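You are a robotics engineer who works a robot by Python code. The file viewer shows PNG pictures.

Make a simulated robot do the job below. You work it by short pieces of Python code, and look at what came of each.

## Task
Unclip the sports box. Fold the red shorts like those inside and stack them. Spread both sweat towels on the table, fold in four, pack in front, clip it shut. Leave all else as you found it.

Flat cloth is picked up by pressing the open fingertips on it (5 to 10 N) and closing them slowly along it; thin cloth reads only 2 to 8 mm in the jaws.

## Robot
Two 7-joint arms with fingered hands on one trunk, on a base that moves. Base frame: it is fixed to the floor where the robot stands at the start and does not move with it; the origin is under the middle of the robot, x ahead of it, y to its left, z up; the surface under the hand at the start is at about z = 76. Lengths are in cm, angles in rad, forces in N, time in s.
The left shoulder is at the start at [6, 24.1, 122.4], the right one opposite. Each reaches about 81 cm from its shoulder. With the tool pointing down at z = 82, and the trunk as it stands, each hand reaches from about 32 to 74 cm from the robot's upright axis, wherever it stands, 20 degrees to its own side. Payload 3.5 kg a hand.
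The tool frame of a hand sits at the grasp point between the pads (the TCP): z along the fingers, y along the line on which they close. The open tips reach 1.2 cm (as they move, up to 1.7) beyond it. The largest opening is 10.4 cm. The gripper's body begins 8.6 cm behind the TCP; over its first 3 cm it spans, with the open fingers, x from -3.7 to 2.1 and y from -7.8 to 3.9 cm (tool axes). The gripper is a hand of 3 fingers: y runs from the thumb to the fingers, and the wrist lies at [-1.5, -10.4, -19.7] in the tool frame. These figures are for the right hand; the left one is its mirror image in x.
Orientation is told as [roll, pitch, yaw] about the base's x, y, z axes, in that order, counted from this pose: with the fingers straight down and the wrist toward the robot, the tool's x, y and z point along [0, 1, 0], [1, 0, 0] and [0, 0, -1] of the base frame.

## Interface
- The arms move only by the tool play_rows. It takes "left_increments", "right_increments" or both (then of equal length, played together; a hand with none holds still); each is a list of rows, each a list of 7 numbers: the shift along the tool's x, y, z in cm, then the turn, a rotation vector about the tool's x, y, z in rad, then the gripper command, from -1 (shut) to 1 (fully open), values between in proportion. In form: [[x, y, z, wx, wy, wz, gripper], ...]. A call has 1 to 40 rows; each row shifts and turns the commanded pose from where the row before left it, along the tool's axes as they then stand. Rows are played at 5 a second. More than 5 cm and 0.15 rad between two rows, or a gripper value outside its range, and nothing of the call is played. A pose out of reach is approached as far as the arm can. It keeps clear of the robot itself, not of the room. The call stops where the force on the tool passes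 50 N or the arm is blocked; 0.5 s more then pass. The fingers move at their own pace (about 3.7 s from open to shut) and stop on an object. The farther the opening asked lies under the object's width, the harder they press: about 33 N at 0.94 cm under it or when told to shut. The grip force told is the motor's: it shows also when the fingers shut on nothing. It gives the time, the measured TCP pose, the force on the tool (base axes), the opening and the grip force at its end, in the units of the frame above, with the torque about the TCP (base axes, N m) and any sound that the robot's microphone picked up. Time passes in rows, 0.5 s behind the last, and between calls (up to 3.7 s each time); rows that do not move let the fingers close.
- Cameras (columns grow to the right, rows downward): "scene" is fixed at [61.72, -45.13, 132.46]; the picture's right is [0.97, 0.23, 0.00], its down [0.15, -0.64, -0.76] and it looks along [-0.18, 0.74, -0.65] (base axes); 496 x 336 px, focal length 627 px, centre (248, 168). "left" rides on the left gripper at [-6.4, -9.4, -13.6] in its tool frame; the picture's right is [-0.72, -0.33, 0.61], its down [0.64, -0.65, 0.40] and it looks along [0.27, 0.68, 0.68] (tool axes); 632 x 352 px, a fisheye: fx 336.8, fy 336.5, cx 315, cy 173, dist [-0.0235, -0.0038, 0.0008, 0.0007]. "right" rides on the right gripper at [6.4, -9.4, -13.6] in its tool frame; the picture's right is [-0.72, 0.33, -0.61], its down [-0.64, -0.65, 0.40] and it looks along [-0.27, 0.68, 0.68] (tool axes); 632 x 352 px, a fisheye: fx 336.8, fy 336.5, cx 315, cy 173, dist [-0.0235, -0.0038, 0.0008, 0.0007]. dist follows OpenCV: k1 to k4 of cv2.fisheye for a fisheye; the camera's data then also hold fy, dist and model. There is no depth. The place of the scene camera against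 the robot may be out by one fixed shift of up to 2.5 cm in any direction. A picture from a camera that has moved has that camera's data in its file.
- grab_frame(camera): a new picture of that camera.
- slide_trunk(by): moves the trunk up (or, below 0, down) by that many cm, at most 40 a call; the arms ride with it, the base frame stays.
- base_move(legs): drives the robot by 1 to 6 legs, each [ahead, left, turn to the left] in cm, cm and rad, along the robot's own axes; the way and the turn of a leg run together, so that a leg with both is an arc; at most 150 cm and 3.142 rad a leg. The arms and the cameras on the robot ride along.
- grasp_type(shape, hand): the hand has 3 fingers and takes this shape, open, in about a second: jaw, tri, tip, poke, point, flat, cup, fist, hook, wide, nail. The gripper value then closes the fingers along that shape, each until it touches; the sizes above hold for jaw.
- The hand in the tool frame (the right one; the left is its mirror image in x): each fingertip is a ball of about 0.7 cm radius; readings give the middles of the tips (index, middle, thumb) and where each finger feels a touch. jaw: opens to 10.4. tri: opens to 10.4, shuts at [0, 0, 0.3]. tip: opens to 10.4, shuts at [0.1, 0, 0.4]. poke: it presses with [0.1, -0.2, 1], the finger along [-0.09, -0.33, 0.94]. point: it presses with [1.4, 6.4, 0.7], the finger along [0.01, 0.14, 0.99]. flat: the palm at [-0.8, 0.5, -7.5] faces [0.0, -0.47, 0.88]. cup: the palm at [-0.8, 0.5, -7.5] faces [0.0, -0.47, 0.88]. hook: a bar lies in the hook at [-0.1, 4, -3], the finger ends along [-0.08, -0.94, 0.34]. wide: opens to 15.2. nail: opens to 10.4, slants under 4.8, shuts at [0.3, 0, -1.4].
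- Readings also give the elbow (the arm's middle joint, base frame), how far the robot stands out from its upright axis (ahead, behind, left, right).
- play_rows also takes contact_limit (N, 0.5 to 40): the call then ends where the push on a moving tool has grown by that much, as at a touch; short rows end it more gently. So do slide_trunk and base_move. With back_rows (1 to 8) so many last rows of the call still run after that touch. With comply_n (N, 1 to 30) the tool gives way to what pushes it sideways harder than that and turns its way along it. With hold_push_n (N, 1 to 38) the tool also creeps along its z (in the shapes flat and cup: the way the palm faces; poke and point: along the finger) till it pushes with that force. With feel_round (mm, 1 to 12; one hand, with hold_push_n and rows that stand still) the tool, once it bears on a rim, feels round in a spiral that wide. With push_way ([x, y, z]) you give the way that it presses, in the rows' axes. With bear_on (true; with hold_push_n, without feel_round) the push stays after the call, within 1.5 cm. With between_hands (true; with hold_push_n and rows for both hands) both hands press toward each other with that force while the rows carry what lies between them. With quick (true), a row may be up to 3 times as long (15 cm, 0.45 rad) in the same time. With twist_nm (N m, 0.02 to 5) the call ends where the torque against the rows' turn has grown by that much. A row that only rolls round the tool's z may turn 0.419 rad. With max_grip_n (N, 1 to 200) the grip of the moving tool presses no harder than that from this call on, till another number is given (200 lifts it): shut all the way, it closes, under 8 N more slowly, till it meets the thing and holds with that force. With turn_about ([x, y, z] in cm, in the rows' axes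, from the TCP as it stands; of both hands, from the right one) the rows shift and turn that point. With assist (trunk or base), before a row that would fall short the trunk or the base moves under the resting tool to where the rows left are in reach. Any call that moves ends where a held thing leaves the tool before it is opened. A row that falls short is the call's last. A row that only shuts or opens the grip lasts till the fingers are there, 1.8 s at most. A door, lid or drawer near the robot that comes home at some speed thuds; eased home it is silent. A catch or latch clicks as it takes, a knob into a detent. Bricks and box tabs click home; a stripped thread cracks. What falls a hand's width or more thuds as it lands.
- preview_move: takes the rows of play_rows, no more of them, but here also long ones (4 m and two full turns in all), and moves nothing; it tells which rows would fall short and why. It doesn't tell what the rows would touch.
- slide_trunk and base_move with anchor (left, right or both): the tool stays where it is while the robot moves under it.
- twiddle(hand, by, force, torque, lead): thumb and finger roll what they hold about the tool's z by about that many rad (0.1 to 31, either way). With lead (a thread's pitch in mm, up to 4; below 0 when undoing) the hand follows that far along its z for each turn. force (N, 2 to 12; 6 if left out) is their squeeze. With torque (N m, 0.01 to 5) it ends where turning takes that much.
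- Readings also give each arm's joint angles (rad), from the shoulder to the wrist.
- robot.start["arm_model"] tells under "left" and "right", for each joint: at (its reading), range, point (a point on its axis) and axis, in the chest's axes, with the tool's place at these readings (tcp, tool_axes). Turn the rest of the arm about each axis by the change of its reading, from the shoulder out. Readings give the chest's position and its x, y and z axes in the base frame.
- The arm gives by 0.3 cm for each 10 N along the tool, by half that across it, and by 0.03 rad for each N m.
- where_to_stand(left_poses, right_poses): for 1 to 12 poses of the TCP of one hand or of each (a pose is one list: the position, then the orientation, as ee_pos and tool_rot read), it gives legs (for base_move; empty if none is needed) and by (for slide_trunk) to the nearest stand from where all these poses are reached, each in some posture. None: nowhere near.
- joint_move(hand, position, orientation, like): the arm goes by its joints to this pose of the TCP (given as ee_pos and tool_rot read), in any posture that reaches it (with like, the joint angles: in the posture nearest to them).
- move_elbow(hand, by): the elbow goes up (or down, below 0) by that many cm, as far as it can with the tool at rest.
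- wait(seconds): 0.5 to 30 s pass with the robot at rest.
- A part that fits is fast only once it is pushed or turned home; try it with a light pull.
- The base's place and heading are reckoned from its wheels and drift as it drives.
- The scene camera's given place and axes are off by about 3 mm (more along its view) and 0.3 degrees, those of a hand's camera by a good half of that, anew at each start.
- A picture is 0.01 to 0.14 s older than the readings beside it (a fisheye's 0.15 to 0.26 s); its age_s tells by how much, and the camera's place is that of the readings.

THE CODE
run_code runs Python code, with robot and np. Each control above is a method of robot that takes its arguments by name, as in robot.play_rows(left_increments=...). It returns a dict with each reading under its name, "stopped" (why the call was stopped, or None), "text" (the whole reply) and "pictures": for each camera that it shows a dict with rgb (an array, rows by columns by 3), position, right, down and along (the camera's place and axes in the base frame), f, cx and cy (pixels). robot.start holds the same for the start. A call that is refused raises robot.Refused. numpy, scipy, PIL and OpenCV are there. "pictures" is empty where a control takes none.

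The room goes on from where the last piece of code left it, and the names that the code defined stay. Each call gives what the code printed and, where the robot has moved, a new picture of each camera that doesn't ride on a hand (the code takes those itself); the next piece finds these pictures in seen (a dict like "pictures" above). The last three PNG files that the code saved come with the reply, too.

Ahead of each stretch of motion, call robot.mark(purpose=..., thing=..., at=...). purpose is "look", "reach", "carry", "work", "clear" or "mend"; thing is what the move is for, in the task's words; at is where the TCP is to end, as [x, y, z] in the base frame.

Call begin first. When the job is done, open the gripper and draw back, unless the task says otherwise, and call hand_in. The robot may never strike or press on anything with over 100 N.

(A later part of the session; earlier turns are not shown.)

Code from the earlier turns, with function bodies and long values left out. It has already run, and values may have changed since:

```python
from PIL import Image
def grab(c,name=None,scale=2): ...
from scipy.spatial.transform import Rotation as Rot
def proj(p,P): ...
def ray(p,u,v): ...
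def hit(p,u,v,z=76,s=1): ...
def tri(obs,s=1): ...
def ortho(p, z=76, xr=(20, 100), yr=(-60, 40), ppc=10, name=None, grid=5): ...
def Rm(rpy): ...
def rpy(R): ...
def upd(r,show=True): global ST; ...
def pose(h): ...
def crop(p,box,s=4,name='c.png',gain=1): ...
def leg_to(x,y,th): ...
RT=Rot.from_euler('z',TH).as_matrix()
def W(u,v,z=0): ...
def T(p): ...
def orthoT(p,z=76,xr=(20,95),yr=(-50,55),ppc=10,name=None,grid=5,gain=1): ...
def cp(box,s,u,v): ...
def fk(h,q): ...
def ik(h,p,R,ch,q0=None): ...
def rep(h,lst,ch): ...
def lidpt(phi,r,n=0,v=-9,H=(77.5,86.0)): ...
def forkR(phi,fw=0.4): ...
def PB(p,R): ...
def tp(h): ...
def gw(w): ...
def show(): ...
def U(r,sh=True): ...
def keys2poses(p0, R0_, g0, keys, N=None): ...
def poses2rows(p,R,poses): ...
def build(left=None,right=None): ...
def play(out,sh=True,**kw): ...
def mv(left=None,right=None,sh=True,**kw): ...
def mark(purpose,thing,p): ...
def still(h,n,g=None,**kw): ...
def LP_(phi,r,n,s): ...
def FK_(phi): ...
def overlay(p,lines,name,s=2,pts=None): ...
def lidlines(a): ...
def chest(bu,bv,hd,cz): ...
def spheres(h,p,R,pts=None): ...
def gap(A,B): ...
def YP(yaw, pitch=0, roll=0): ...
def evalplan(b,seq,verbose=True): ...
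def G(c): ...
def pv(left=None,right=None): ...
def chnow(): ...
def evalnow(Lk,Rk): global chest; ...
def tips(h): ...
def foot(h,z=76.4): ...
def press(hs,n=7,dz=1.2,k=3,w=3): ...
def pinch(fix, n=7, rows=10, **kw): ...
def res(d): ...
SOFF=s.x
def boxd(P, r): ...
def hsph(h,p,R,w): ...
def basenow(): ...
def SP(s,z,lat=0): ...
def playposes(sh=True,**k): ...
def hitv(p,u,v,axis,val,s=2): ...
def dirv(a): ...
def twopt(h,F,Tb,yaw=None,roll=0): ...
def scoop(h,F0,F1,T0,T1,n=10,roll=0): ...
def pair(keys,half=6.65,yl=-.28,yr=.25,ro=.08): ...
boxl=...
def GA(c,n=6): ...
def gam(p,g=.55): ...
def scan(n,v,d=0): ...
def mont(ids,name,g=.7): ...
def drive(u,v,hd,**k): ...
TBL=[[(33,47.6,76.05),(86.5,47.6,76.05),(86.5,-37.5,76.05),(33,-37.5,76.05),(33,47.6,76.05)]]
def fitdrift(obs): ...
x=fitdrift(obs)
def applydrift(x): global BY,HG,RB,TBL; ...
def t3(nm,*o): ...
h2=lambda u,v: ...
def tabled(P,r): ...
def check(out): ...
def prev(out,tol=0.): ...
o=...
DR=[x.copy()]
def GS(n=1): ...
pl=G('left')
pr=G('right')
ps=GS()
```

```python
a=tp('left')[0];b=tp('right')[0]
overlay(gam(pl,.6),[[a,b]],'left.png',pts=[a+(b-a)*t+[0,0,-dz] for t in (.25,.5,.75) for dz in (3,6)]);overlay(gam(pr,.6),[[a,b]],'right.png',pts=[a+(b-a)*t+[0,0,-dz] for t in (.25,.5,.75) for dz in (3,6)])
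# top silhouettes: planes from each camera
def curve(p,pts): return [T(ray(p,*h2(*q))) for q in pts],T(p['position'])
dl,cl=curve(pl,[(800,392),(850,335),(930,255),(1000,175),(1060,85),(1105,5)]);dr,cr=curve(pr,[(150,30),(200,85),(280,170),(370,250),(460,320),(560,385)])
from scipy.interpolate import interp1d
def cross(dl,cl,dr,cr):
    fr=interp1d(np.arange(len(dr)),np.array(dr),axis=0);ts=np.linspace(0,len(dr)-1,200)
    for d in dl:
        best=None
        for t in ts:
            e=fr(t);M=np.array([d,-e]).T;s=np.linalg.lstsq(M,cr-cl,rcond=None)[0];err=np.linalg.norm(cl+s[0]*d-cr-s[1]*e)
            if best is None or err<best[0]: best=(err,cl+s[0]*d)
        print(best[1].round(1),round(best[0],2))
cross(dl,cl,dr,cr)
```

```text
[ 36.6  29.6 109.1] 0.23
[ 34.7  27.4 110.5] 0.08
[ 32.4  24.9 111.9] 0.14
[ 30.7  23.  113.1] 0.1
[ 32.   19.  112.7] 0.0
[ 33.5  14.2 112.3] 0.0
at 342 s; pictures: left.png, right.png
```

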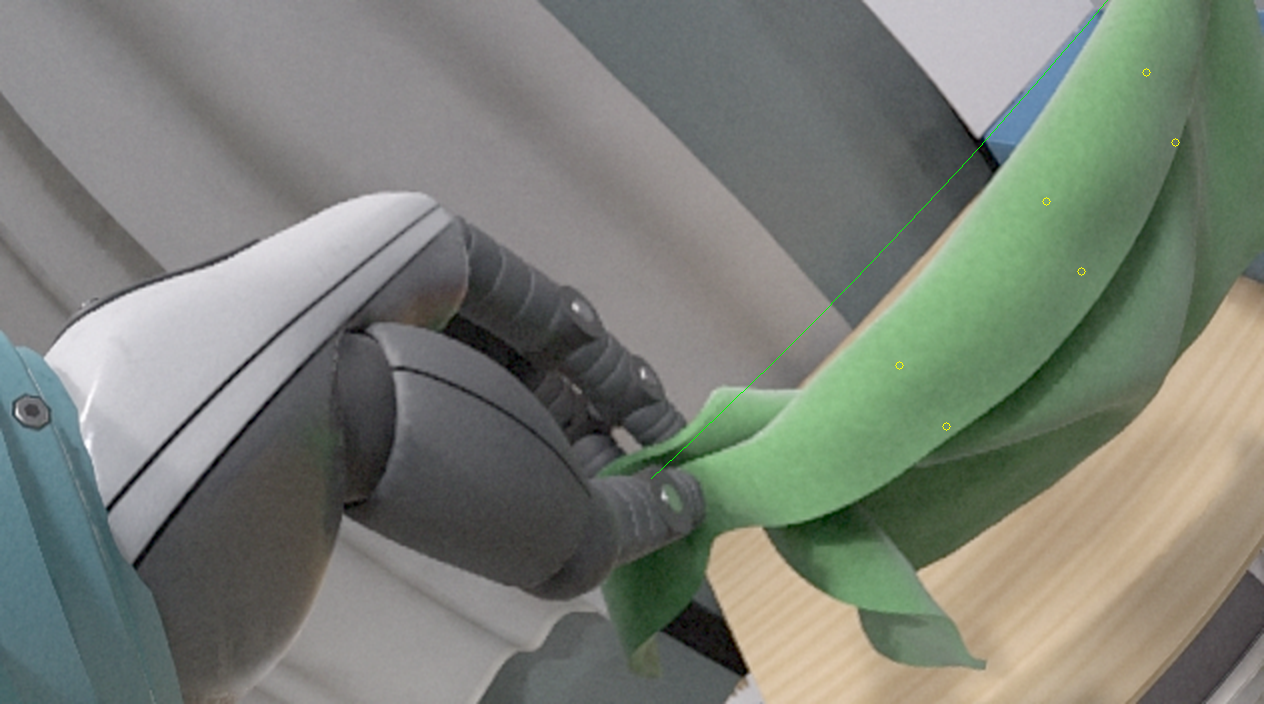

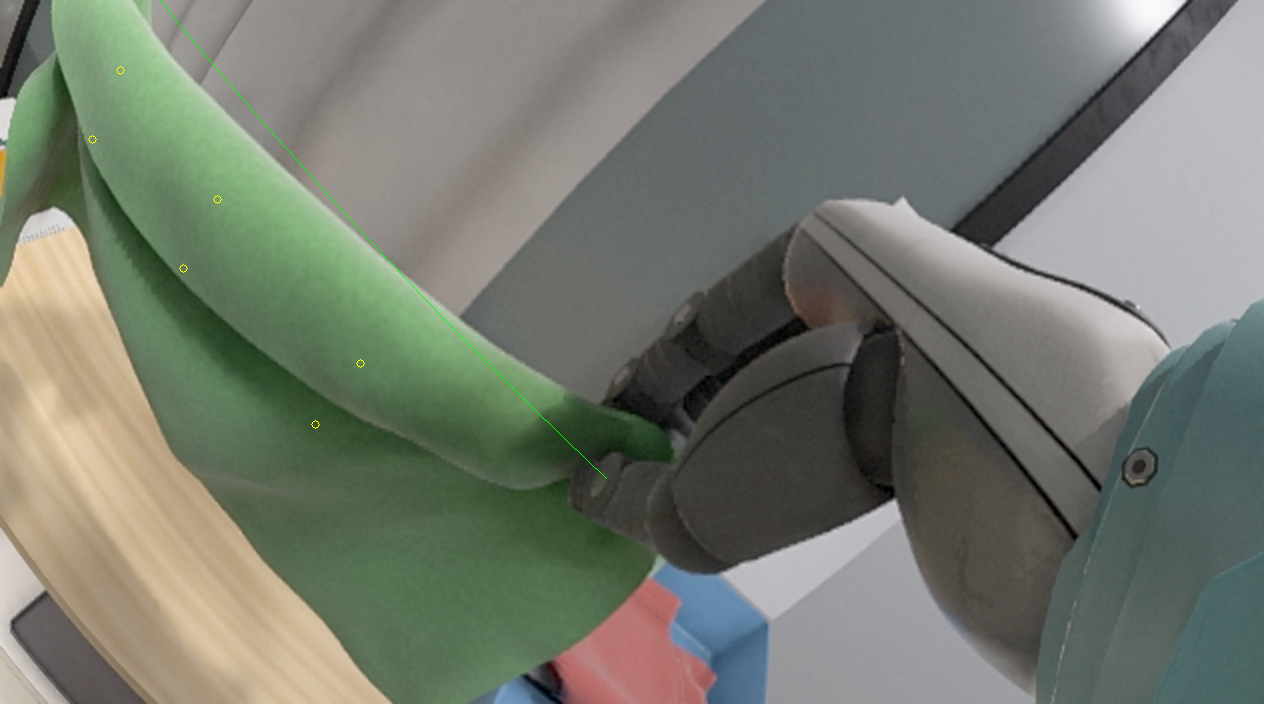

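```python
seq=[]
for nm,u,z,pit in [('a',70,104,-.55),('b',58,91.5,-.7),('c',39,84,-.6),('d',32.5,83,-.45),('e',33,78.5,-.35),('f',55,77.5,-.1),('g',69,77.5,-.1)]:
    seq.append((nm,((u,36.5,z),Rm([0,pit,-.1])),((u,7.5,z),Rm([0,pit,.1]))))
evalplan((3,22,0,121),seq)
mark('carry','sweat towels',(70,36.5,104))
drive(3,22,0)
U(robot.slide_trunk(by=-5))
```

```text
a err 0.0 0.0 d 42 42 gap 14.7 elL [ 31.  53. 101.] elR [ 31. -10. 101.] [ 0.9  0.3 -0.5  1.7  0.1 -1.1  0.5] [ 0.9  0.3 -0.5  1.7  0.1 -1.1  0.5]
   b err 0.0 0.0 d 35 35 gap 14.8 elL [15. 54. 92.] elR [ 15. -11.  92.] [ 0.2  0.3 -0.5  2.  -0.4 -0.8  0.7] [ 0.2  0.3 -0.5  2.  -0.4 -0.8  0.7]
   c err 0.0 0.0 d 29 29 gap 14.7 elL [-4. 56. 95.] elR [ -1. -15.  95.] [-0.4  0.4 -0.5  2.3 -0.9 -0.6  0.9] [-0.4  0.5 -0.6  2.3 -0.9 -0.7  1.1]
   d err 0.0 0.0 d 26 26 gap 14.5 elL [-7. 57. 98.] elR [ -5. -16.  98.] [-0.6  0.4 -0.5  2.4 -0.8 -0.7  0.9] [-0.5  0.5 -0.6  2.4 -0.9 -0.9  1. ]
   e err 0.0 0.0 d 29 29 gap 14.4 elL [-5. 57. 97.] elR [ -3. -16.  97.] [-0.5  0.4 -0.5  2.3 -0.7 -0.8  0.9] [-0.4  0.5 -0.6  2.3 -0.8 -0.9  1. ]
   f err 0.0 0.0 d 42 42 gap 13.8 elL [18. 52. 93.] elR [ 19. -10.  93.] [ 0.3  0.3 -0.5  1.7  0.  -1.1  0.5] [ 0.4  0.3 -0.6  1.7  0.  -1.1  0.6]
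   g err 0.0 0.0 d 54 54 gap 13.8 elL [30. 48. 99.] elR [31. -5. 99.] [ 0.8  0.1 -0.5  1.   0.1 -0.9  0.3] [ 0.8  0.1 -0.6  1.   0.2 -0.8  0.4]
t 344.4 stopped: None
  left [ 53.05  50.26 112.19] [ 0.   -0.41 -0.16] F [-0.5 -0.9  0.6] w 0.81 gf 19.9
  right [ 52.86  22.77 112.1 ] [ 0.   -0.4   0.16] F [ 1.   0.2 -0.8] w 0.67 gf 20.1
base [ 3.14 21.89  0.  ]
t 345.9 stopped: None
  left [ 53.02  50.28 107.27] [ 0.   -0.41 -0.17] F [-0.7 -1.9  0.4] w 0.81 gf 20.1
  right [ 52.92  22.75 107.16] [ 0.01 -0.4   0.16] F [ 1.6  0.7 -0.8] w 0.67 gf 20.1
at 346 s; pictures: scene
```

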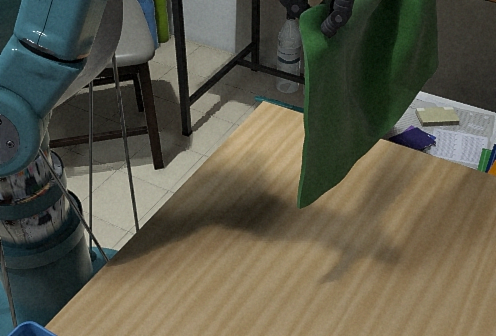

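```python
mark('work','sweat towels',(33,36.3,79))
def two(keys,vl,vr,yl=-.12,yr=.12):
    return dict(left=[(t,(u,vl,z),[0,p,yl],g) for t,u,z,p,g in keys],right=[(t,(u,vr,z),[0,p,yr],g) for t,u,z,p,g in keys])
o=build(**two([(8,70,105,-.55,-1),(12,66.5,98.3,-.65,-1),(16,58,91.5,-.7,-1),(20,48,86.5,-.65,-1),(24,40,84.5,-.55,-1)],36.4,7.7))
if prev(o):
    play(o)
    pl=grab('left');pr=grab('right');ps=GS();crop(gam(ps,.7),(0,0,496,336),2,'scene.png')
```

```text
CHECK left box 35.4 (row 18 part 14) table 8.6 (row 24 part 5); right box 9.1 (row 21 part 10) table 8.6 (row 24 part 5);  hands 15.2 (row 4)
PREVIEW 25 every row is in reach
t 352.1 stopped: None
  left [40.04 36.34 84.37] [ 0.   -0.55 -0.12] F [ 0.1 -1.9  0.9] w 0.81 gf 20.4
  right [39.96  7.7  84.44] [-0.01 -0.55  0.13] F [ 1.9  1.  -1.1] w 0.67 gf 20.0
  | left joints allow a turn about the tool's z of: [5.411, -0.524]
  | right joints allow a turn about the tool's z of: [0.349, -5.411]
at 352 s; pictures: scene, left.png, right.png, scene.png
```

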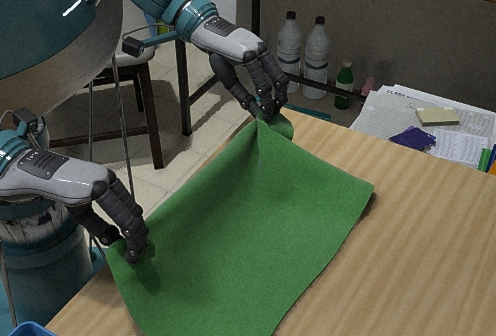

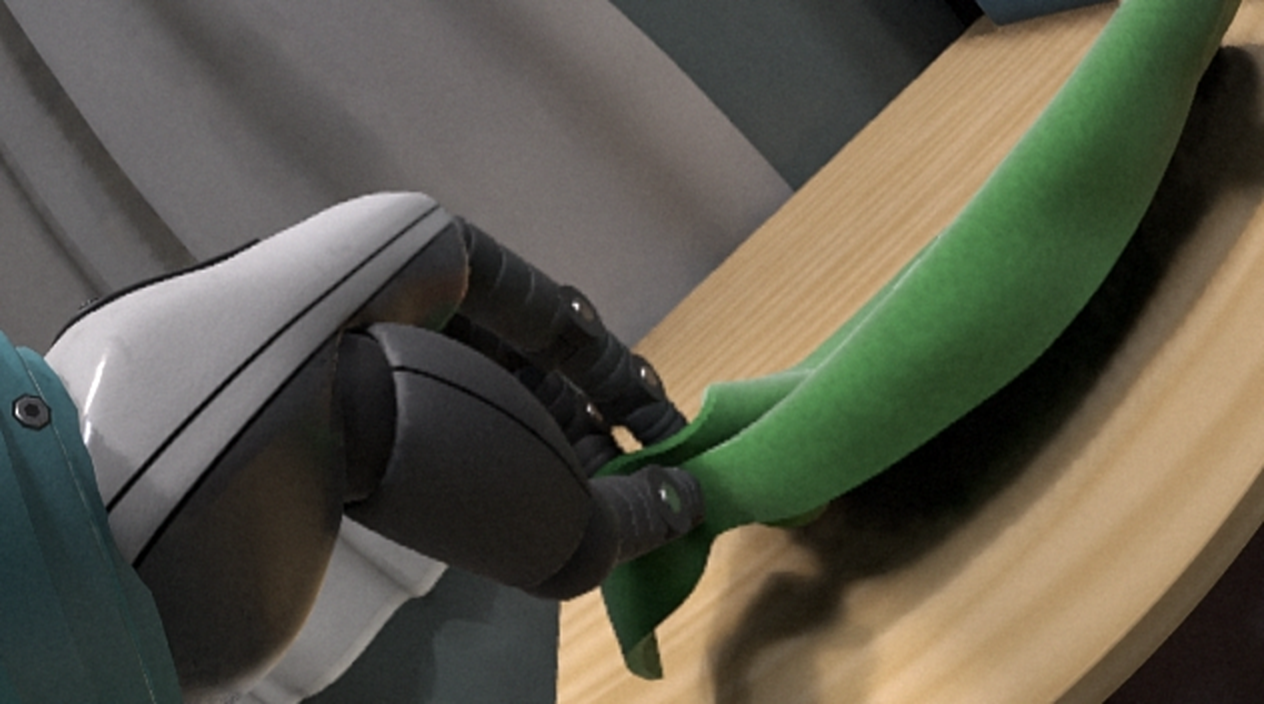

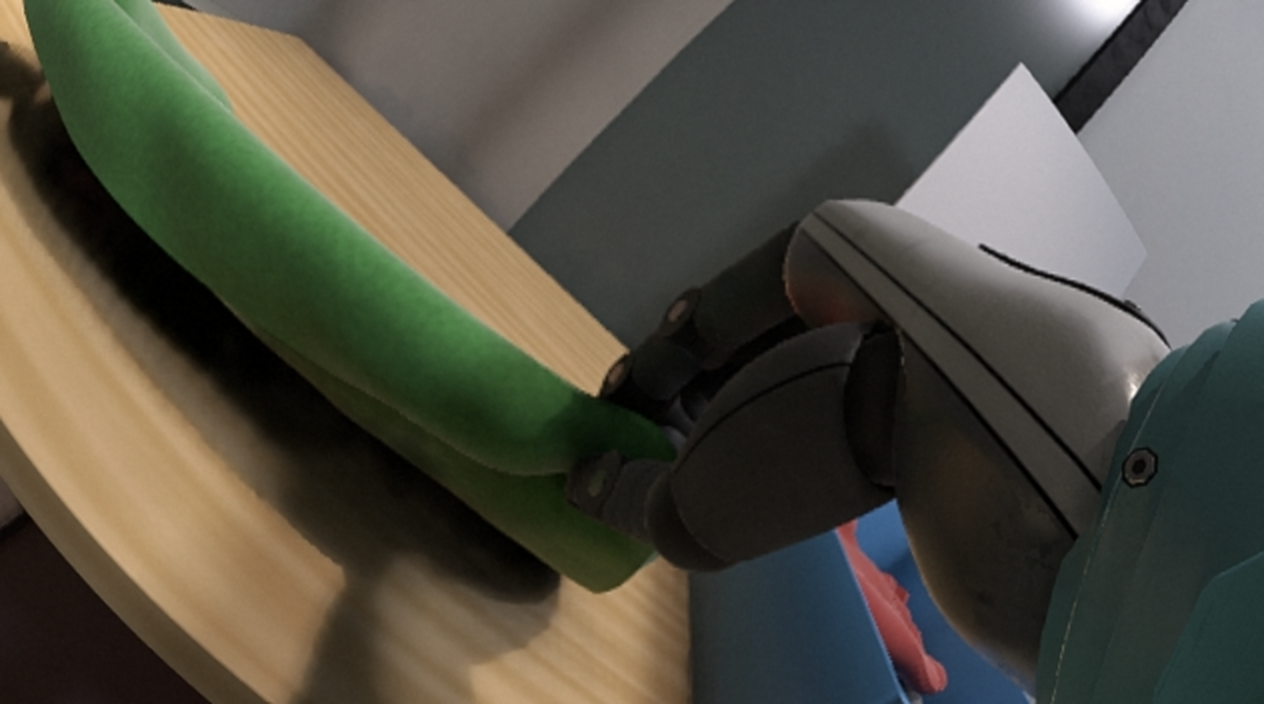

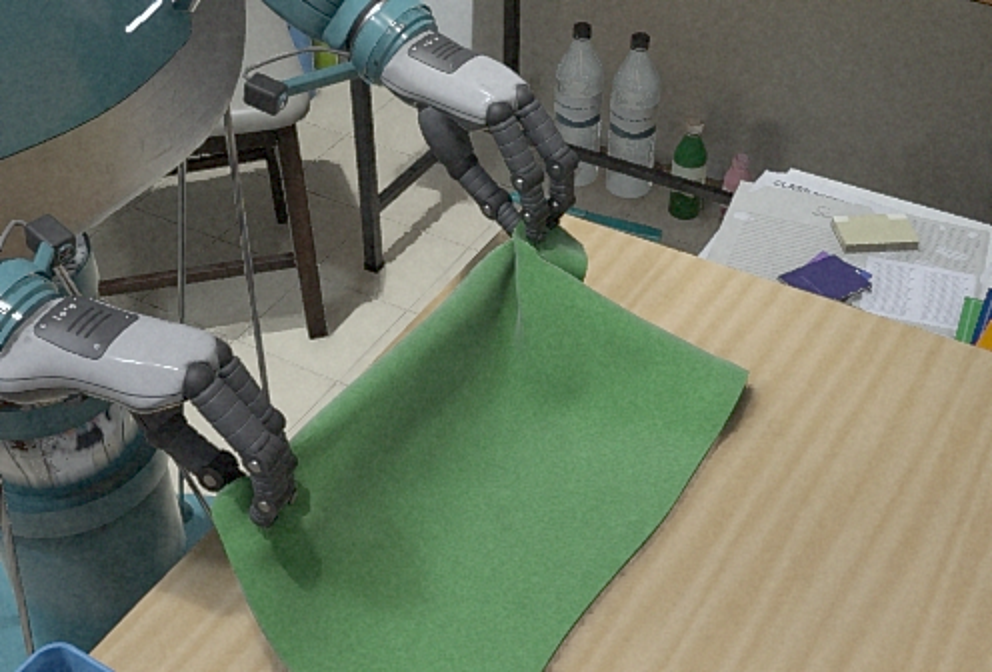

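```python
for q in [(748,372),(670,510),(545,670),(290,670),(590,280)]: print(T(hit(ps,*q,76.6,2)).round(1),T(hit(ps,*q,78,2)).round(1))
for z in (77,78,79,80): print(z,T(hit(pr,598,592,z,2)).round(1),T(hit(pl,1040,355,z,2)).round(1),T(hit(pr,200,280,z,2)).round(1),T(hit(pl,660,680,z,2)).round(1))
print([T(hit(pr,*q,76.05,2)).round(1) for q in [(2,420),(130,570),(270,700)]],[T(hit(pl,*q,76.05,2)).round(1) for q in [(1060,700),(1262,470)]])
```

```text
[57.1 38.2 76.6] [57.5 36.7 78. ]
[57.7 24.4 76.6] [58.1 23.2 78. ]
[56.6 10.8 76.6] [57.1 10.  78. ]
[45.   4.  76.6] [45.7  3.3 78. ]
[43.4 41.7 76.6] [44.2 40.1 78. ]
77 [47.6  2.  77. ] [42.2 25.1 77. ] [44.4 22.1 77. ] [42.3 42.5 77. ]
78 [45.9  2.7 78. ] [40.9 25.5 78. ] [42.9 21.4 78. ] [41.  41.8 78. ]
79 [44.2  3.5 79. ] [39.6 26.  79. ] [41.5 20.7 79. ] [39.7 41.  79. ]
80 [42.6  4.2 80. ] [38.4 26.5 80. ] [40.1 20.  80. ] [38.4 40.2 80. ]
[array([33.8, 20.8, 76. ]), array([34.1, 15.4, 76. ]), array([34.1, 10.7, 76. ])] [array([32.6, 31.9, 76. ]), array([32.8, 24.3, 76. ])]
at 352 s; pictures: none, as the robot has not moved
```

```python
mark('work','sweat towels',(36,36.4,78.8))
U(robot.slide_trunk(by=4),False)
o=build(**two([(4,33,86,-.3,-1),(7,29.5,83.3,-.1,-1),(10,30.5,80,-.05,-1),(14,36,78.8,-.05,-1)],36.4,7.7))
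if prev(o):
    play(o)
    pl=grab('left');pr=grab('right');ps=GS();crop(gam(ps,.7),(0,0,496,336),2,'scene.png')
```

```text
CHECK left box 36.9 (row 13 part 14) table 4.3 (row 13 part 5); right box 9.5 (row 13 part 9) table 4.3 (row 13 part 5);  hands 14.0 (row 9)
PREVIEW 14 every row is in reach
t 357.1 stopped: None
  left [35.92 36.38 78.91] [-0.   -0.05 -0.12] F [-1.6 -1.7  0.6] w 0.78 gf 20.1
  right [35.95  7.79 78.94] [ 0.   -0.05  0.12] F [-0.   1.6  0.9] w 0.55 gf 20.0
  | left joints allow a turn about the tool's z of: [5.061, -0.349]
  | right joints allow a turn about the tool's z of: [0.349, -5.236]
at 357 s; pictures: scene, left.png, right.png, scene.png
```

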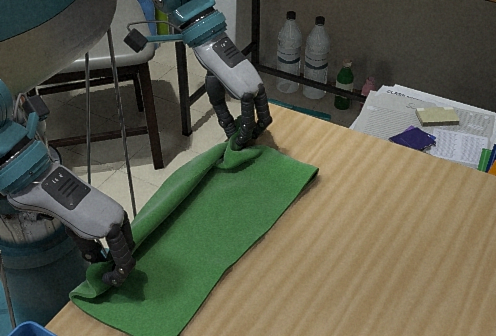

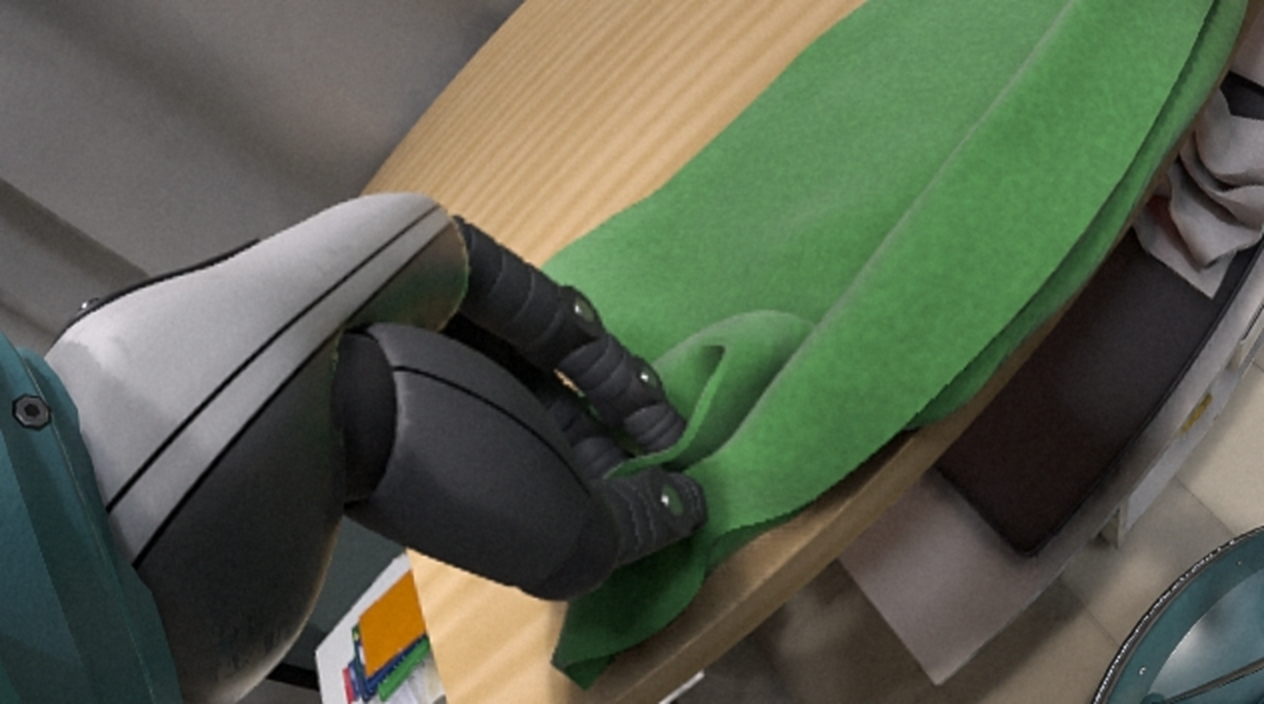

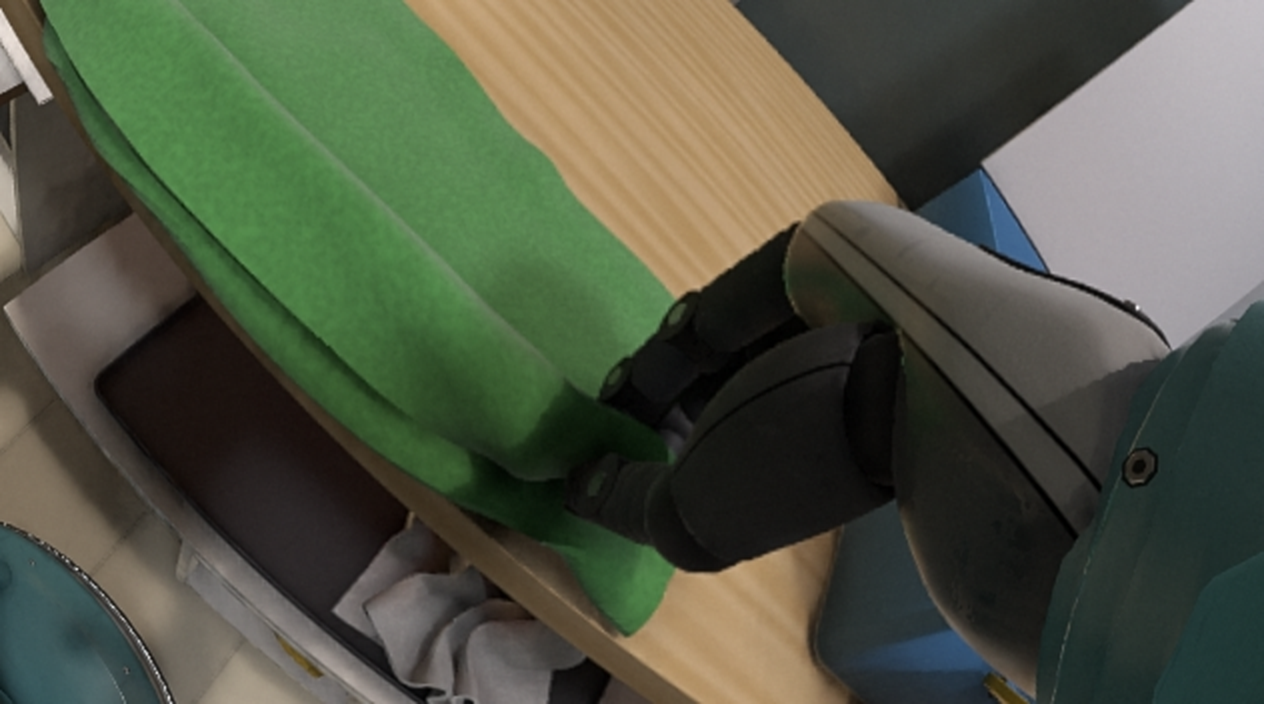

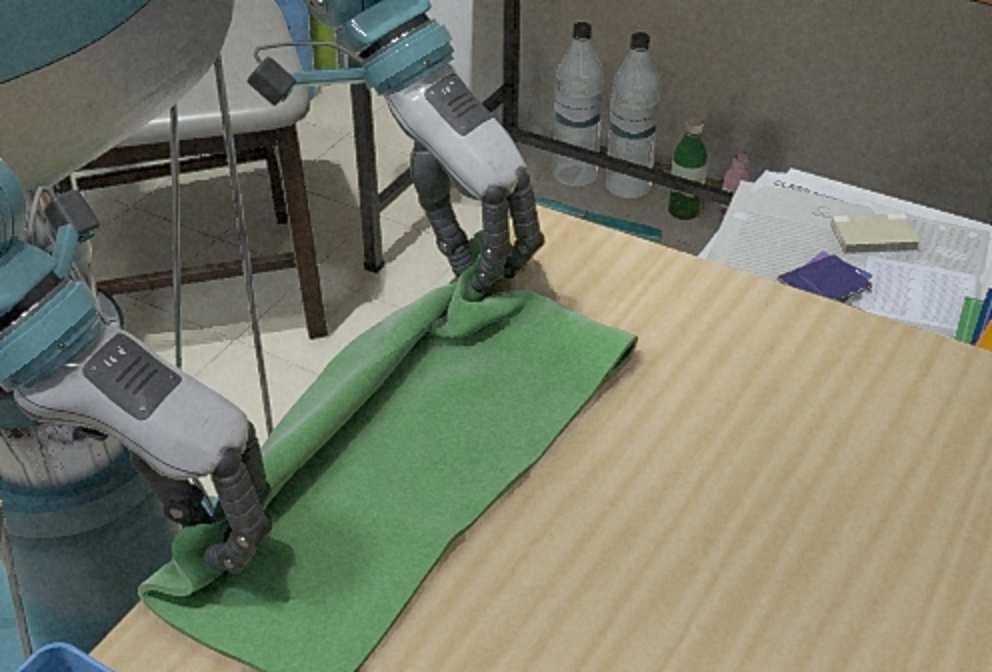

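```python
mark('mend','sweat towels',(45,36.4,79.3))
o=build(**two([(3,37,85,-.1,-1),(7,45,94.5,-.3,-1),(11,59,101.5,-.45,-1),(16,72,102.5,-.55,-1),(20,68.5,97.5,-.6,-1),(24,60,91,-.55,-1),(28,50.5,86.3,-.35,-1),(32,43.3,83.3,0,-1)],36.4,7.7))
if prev(o):
    play(o)
    pl=grab('left');pr=grab('right');ps=GS();crop(gam(ps,.7),(0,0,496,336),2,'scene.png')
```

```text
CHECK left box 35.8 (row 27 part 14) table 6.4 (row 0 part 5); right box 10.1 (row 0 part 9) table 6.4 (row 0 part 5);  hands 13.8 (row 31)
PREVIEW 32 every row is in reach
t 364.1 stopped: None
  left [43.39 36.39 83.22] [ 0.    0.   -0.12] F [ 0.6 -1.3 -0.1] w 0.7 gf 20.3
  right [43.37  7.69 83.2 ] [0.   0.   0.12] F [ 0.8  1.4 -0.1] w 0.52 gf 19.9
  | left joints allow a turn about the tool's z of: [4.189, -0.698]
  | right joints allow a turn about the tool's z of: [0.698, -4.189]
at 364 s; pictures: scene, left.png, right.png, scene.png
```

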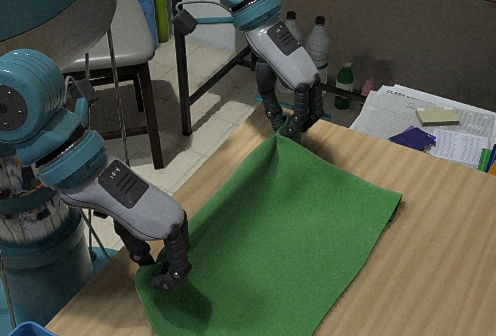

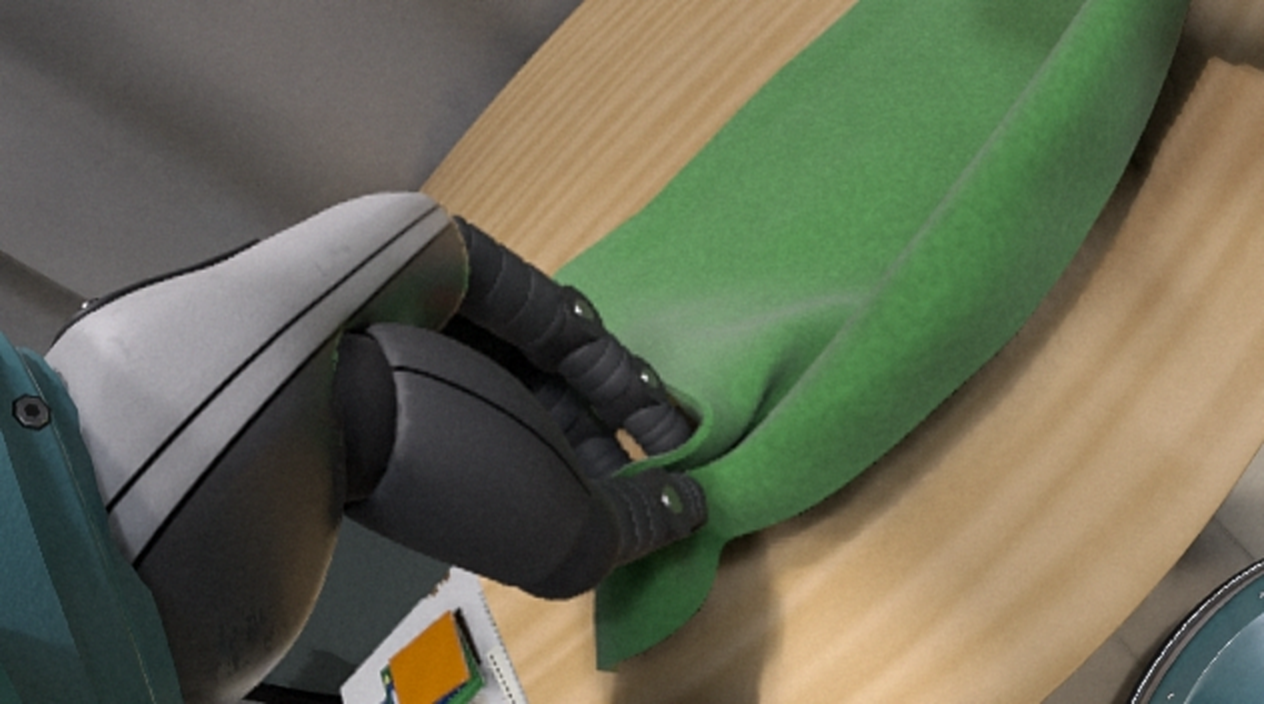

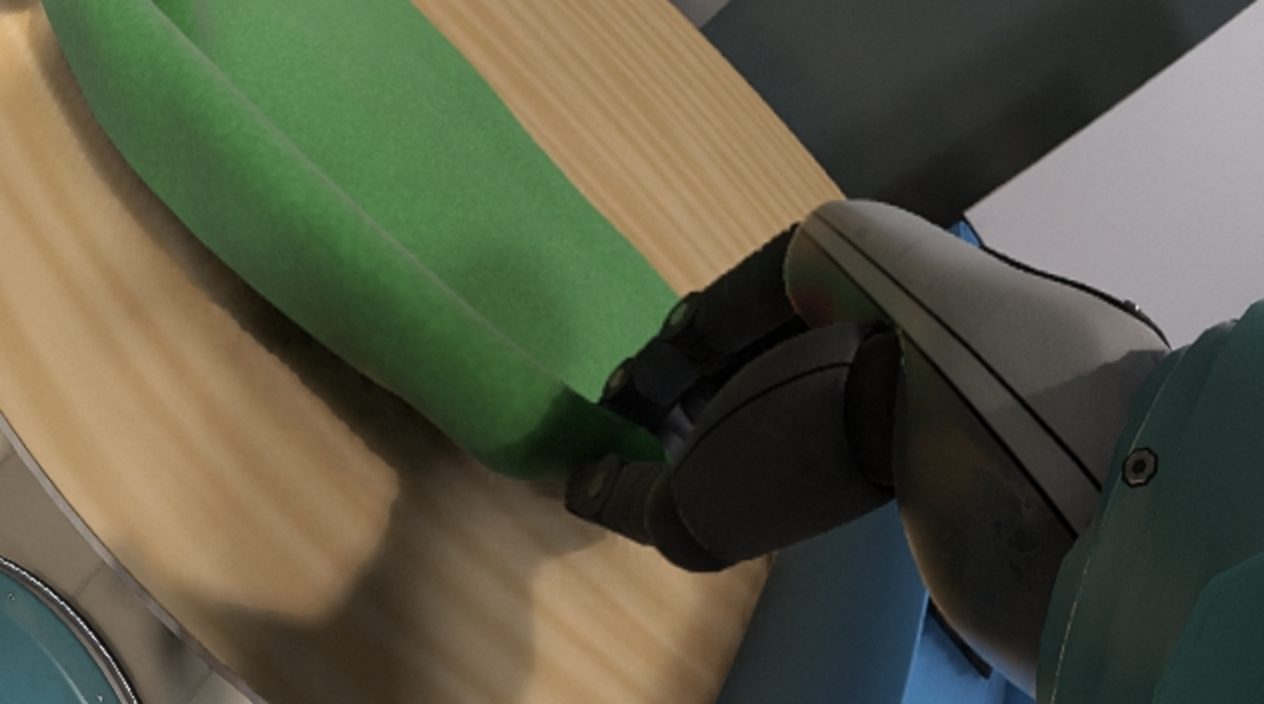

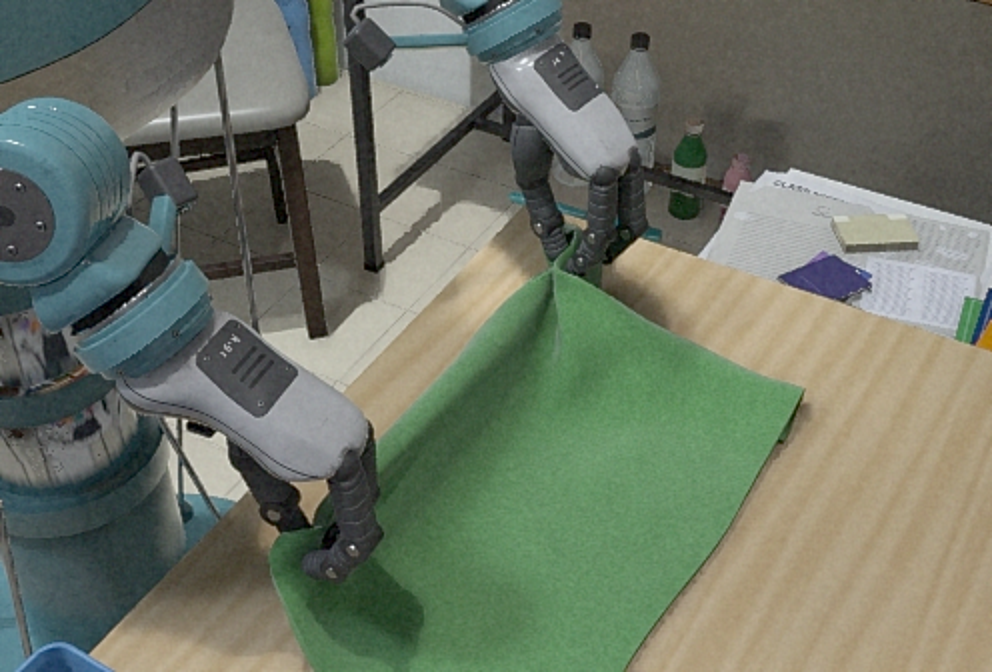

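```python
print(T(hit(pl,900,440,77,2)).round(1),T(hit(pr,210,255,77,2)).round(1))
o=build(**two([(2,43.8,81.4,.05,-1),(5,45.3,79.4,.1,-1),(10,45.3,79.6,.1,gw(4.5)),(13,46,84,0,gw(4.5)),(18,50,93,-.1,gw(4))],36.4,7.7))
if prev(o):
    mark('clear','sweat towels',(50,36.4,93))
    play(o,max_grip_n=200)
    pl=grab('left');pr=grab('right');ps=GS();crop(gam(ps,.7),(0,0,496,336),2,'scene.png')
```

```text
[42.1 31.1 77. ] [42.6 20.9 77. ]
CHECK left box 34.7 (row 4 part 14) table 4.9 (row 5 part 3); right box 9.2 (row 4 part 10) table 4.9 (row 5 part 3);  hands 13.5 (row 4)
PREVIEW 18 every row is in reach
t 369.1 stopped: None
  left [49.94 36.37 92.97] [ 0.   -0.1  -0.12] F [ 0.5 -1.1 -0.5] w 3.92 gf 0.0
  right [49.99  7.68 93.02] [-0.   -0.1   0.12] F [ 0.4  0.6 -0.6] w 3.92 gf 0.0
  | left joints allow a turn about the tool's z of: [4.014, -0.873]
  | right joints allow a turn about the tool's z of: [1.047, -4.014]
at 369 s; pictures: scene, left.png, right.png, scene.png
```

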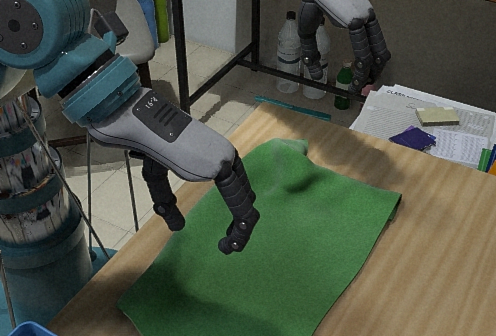

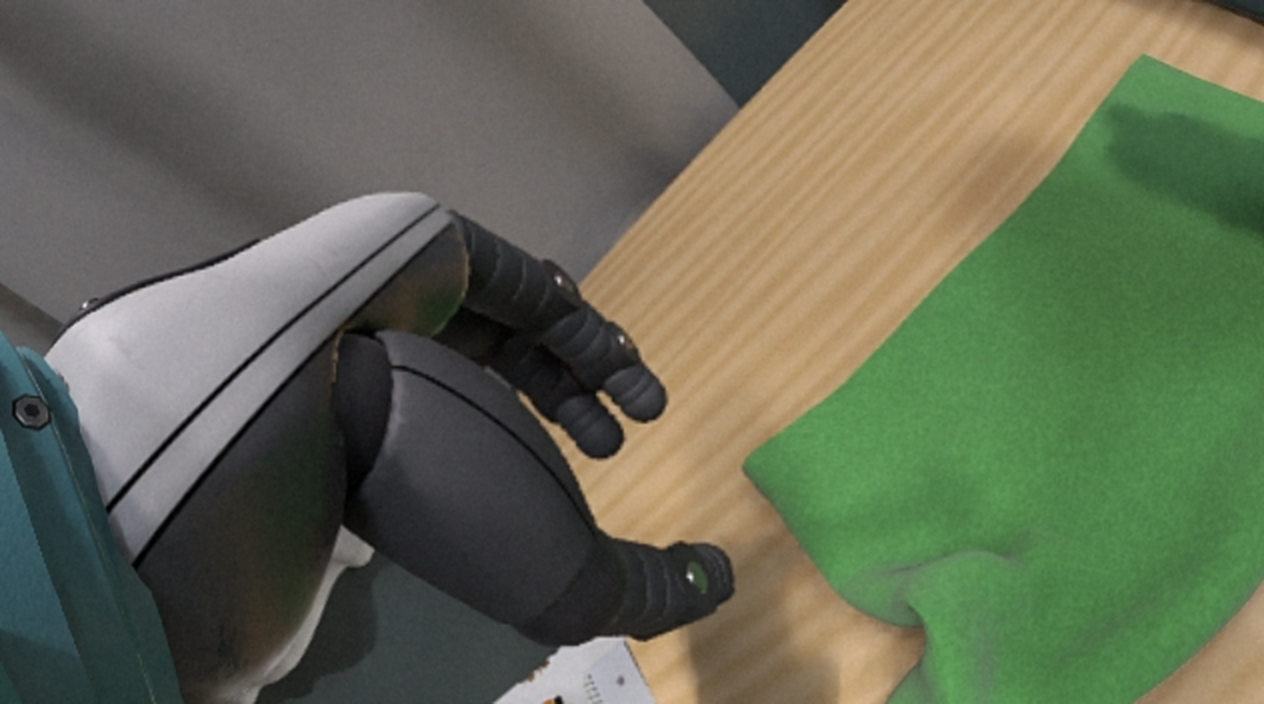

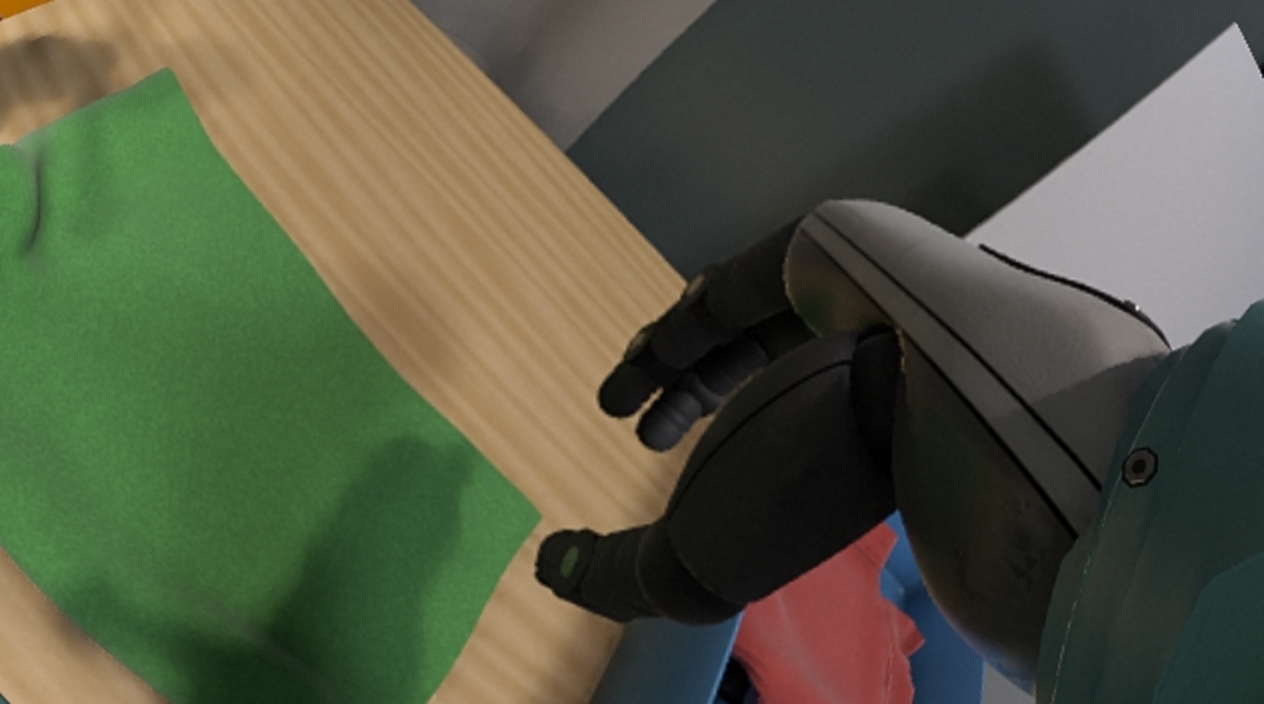

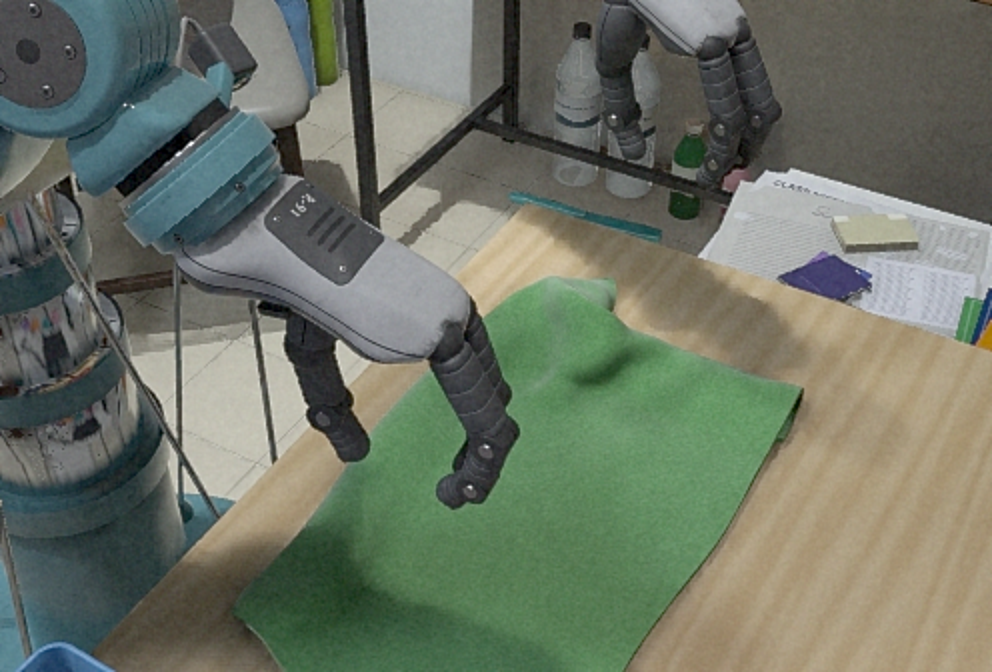

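```python
kg=dict(xr=(32,72),yr=(-2,50),ppc=13)
def three(z=76.6,name='o.png',k=None,g=.75):
    k=k or kg
    ims=[orthoT(gam(p,g),z,**k) for p in (pl,pr,ps)]
    Image.fromarray(np.vstack([np.hstack(ims[:2]),np.hstack([ims[2],ims[2]*0])])).save(name)
ps=GS(4);three()
crop(gam(ps,.7),(230,110,430,250),6,'c1.png')
t3('far left',(pl,*h2(744,467)),(pr,*h2(170,68)),(ps,*h2(803,388)))
t3('far right',(pl,*h2(1143,55)),(pr,*h2(541,516)))
```

```text
far left [60.9 38.  77. ] [0.41, 0.38, 0.11]
far right [58.7  3.5 77.3] [0.19, 0.19]
at 369 s; pictures: o.png, c1.png
```

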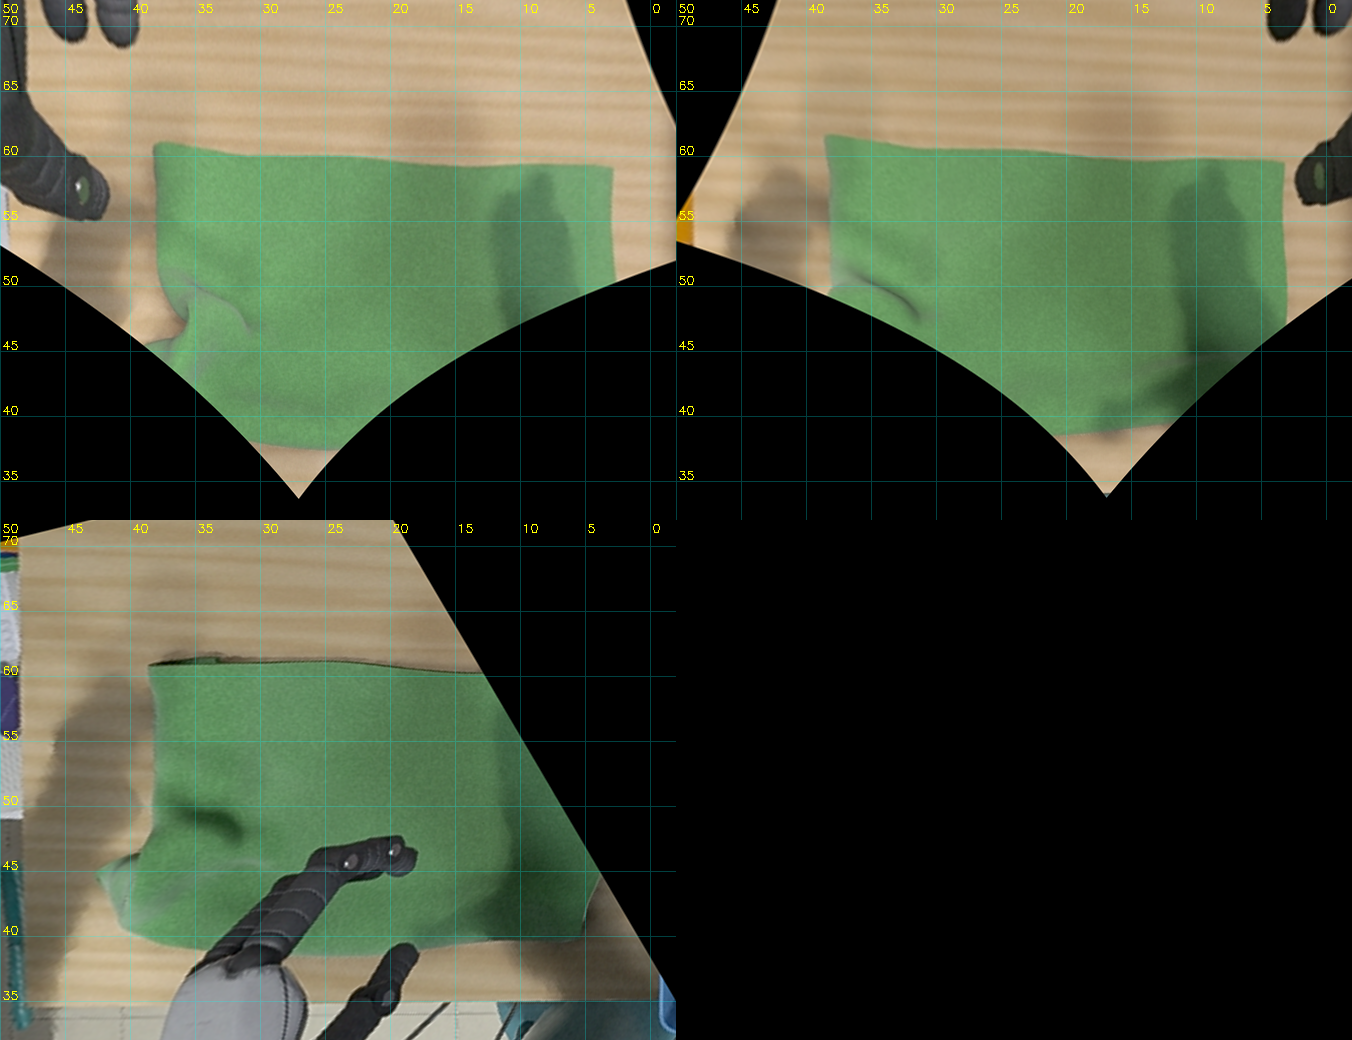

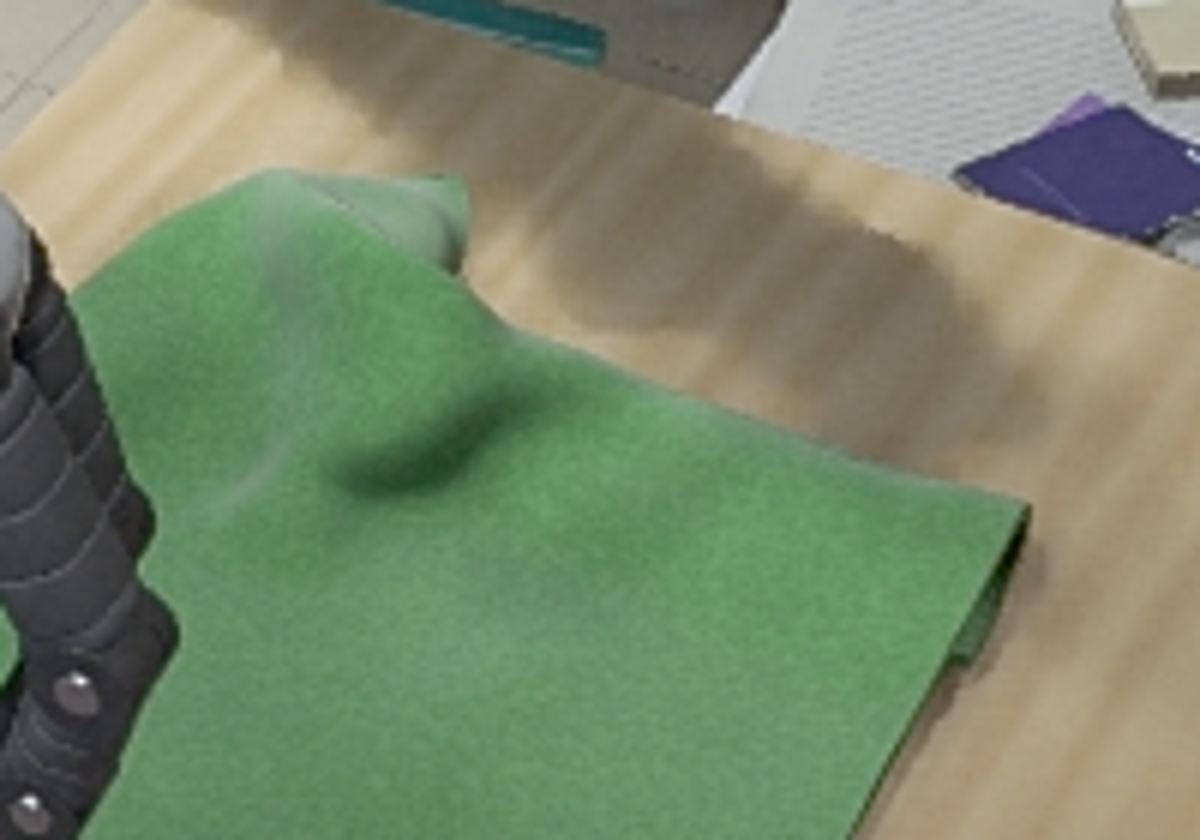

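```python
mark('reach','sweat towels',(41,41,78))
o=build(left=[(5,(36.5,43,87),[0,-.05,-.12],gw(3.6))],right=[(5,(37.5,5,87),[0,-.05,.12],gw(3.6))])
if prev(o):
    play(o)
    pl=grab('left');pr=grab('right');ps=GS(4);three()
```

```text
CHECK left box 40.0 (row 0 part 14) table 12.5 (row 4 part 5); right box 8.3 (row 4 part 1) table 12.5 (row 4 part 5);  hands 16.0 (row 0)
PREVIEW 5 every row is in reach
t 370.8 stopped: None
  left [36.52 42.97 87.01] [ 0.   -0.05 -0.12] F [-0.  -0.3  0.5] w 3.66 gf 0.0
  right [37.54  5.01 86.96] [-0.   -0.05  0.12] F [ 0.6  0.2 -0.4] w 3.48 gf 0.1
  | left joints allow a turn about the tool's z of: [5.061, -0.873]
  | right joints allow a turn about the tool's z of: [0.873, -5.061]
at 371 s; pictures: scene, left.png, right.png, o.png
```

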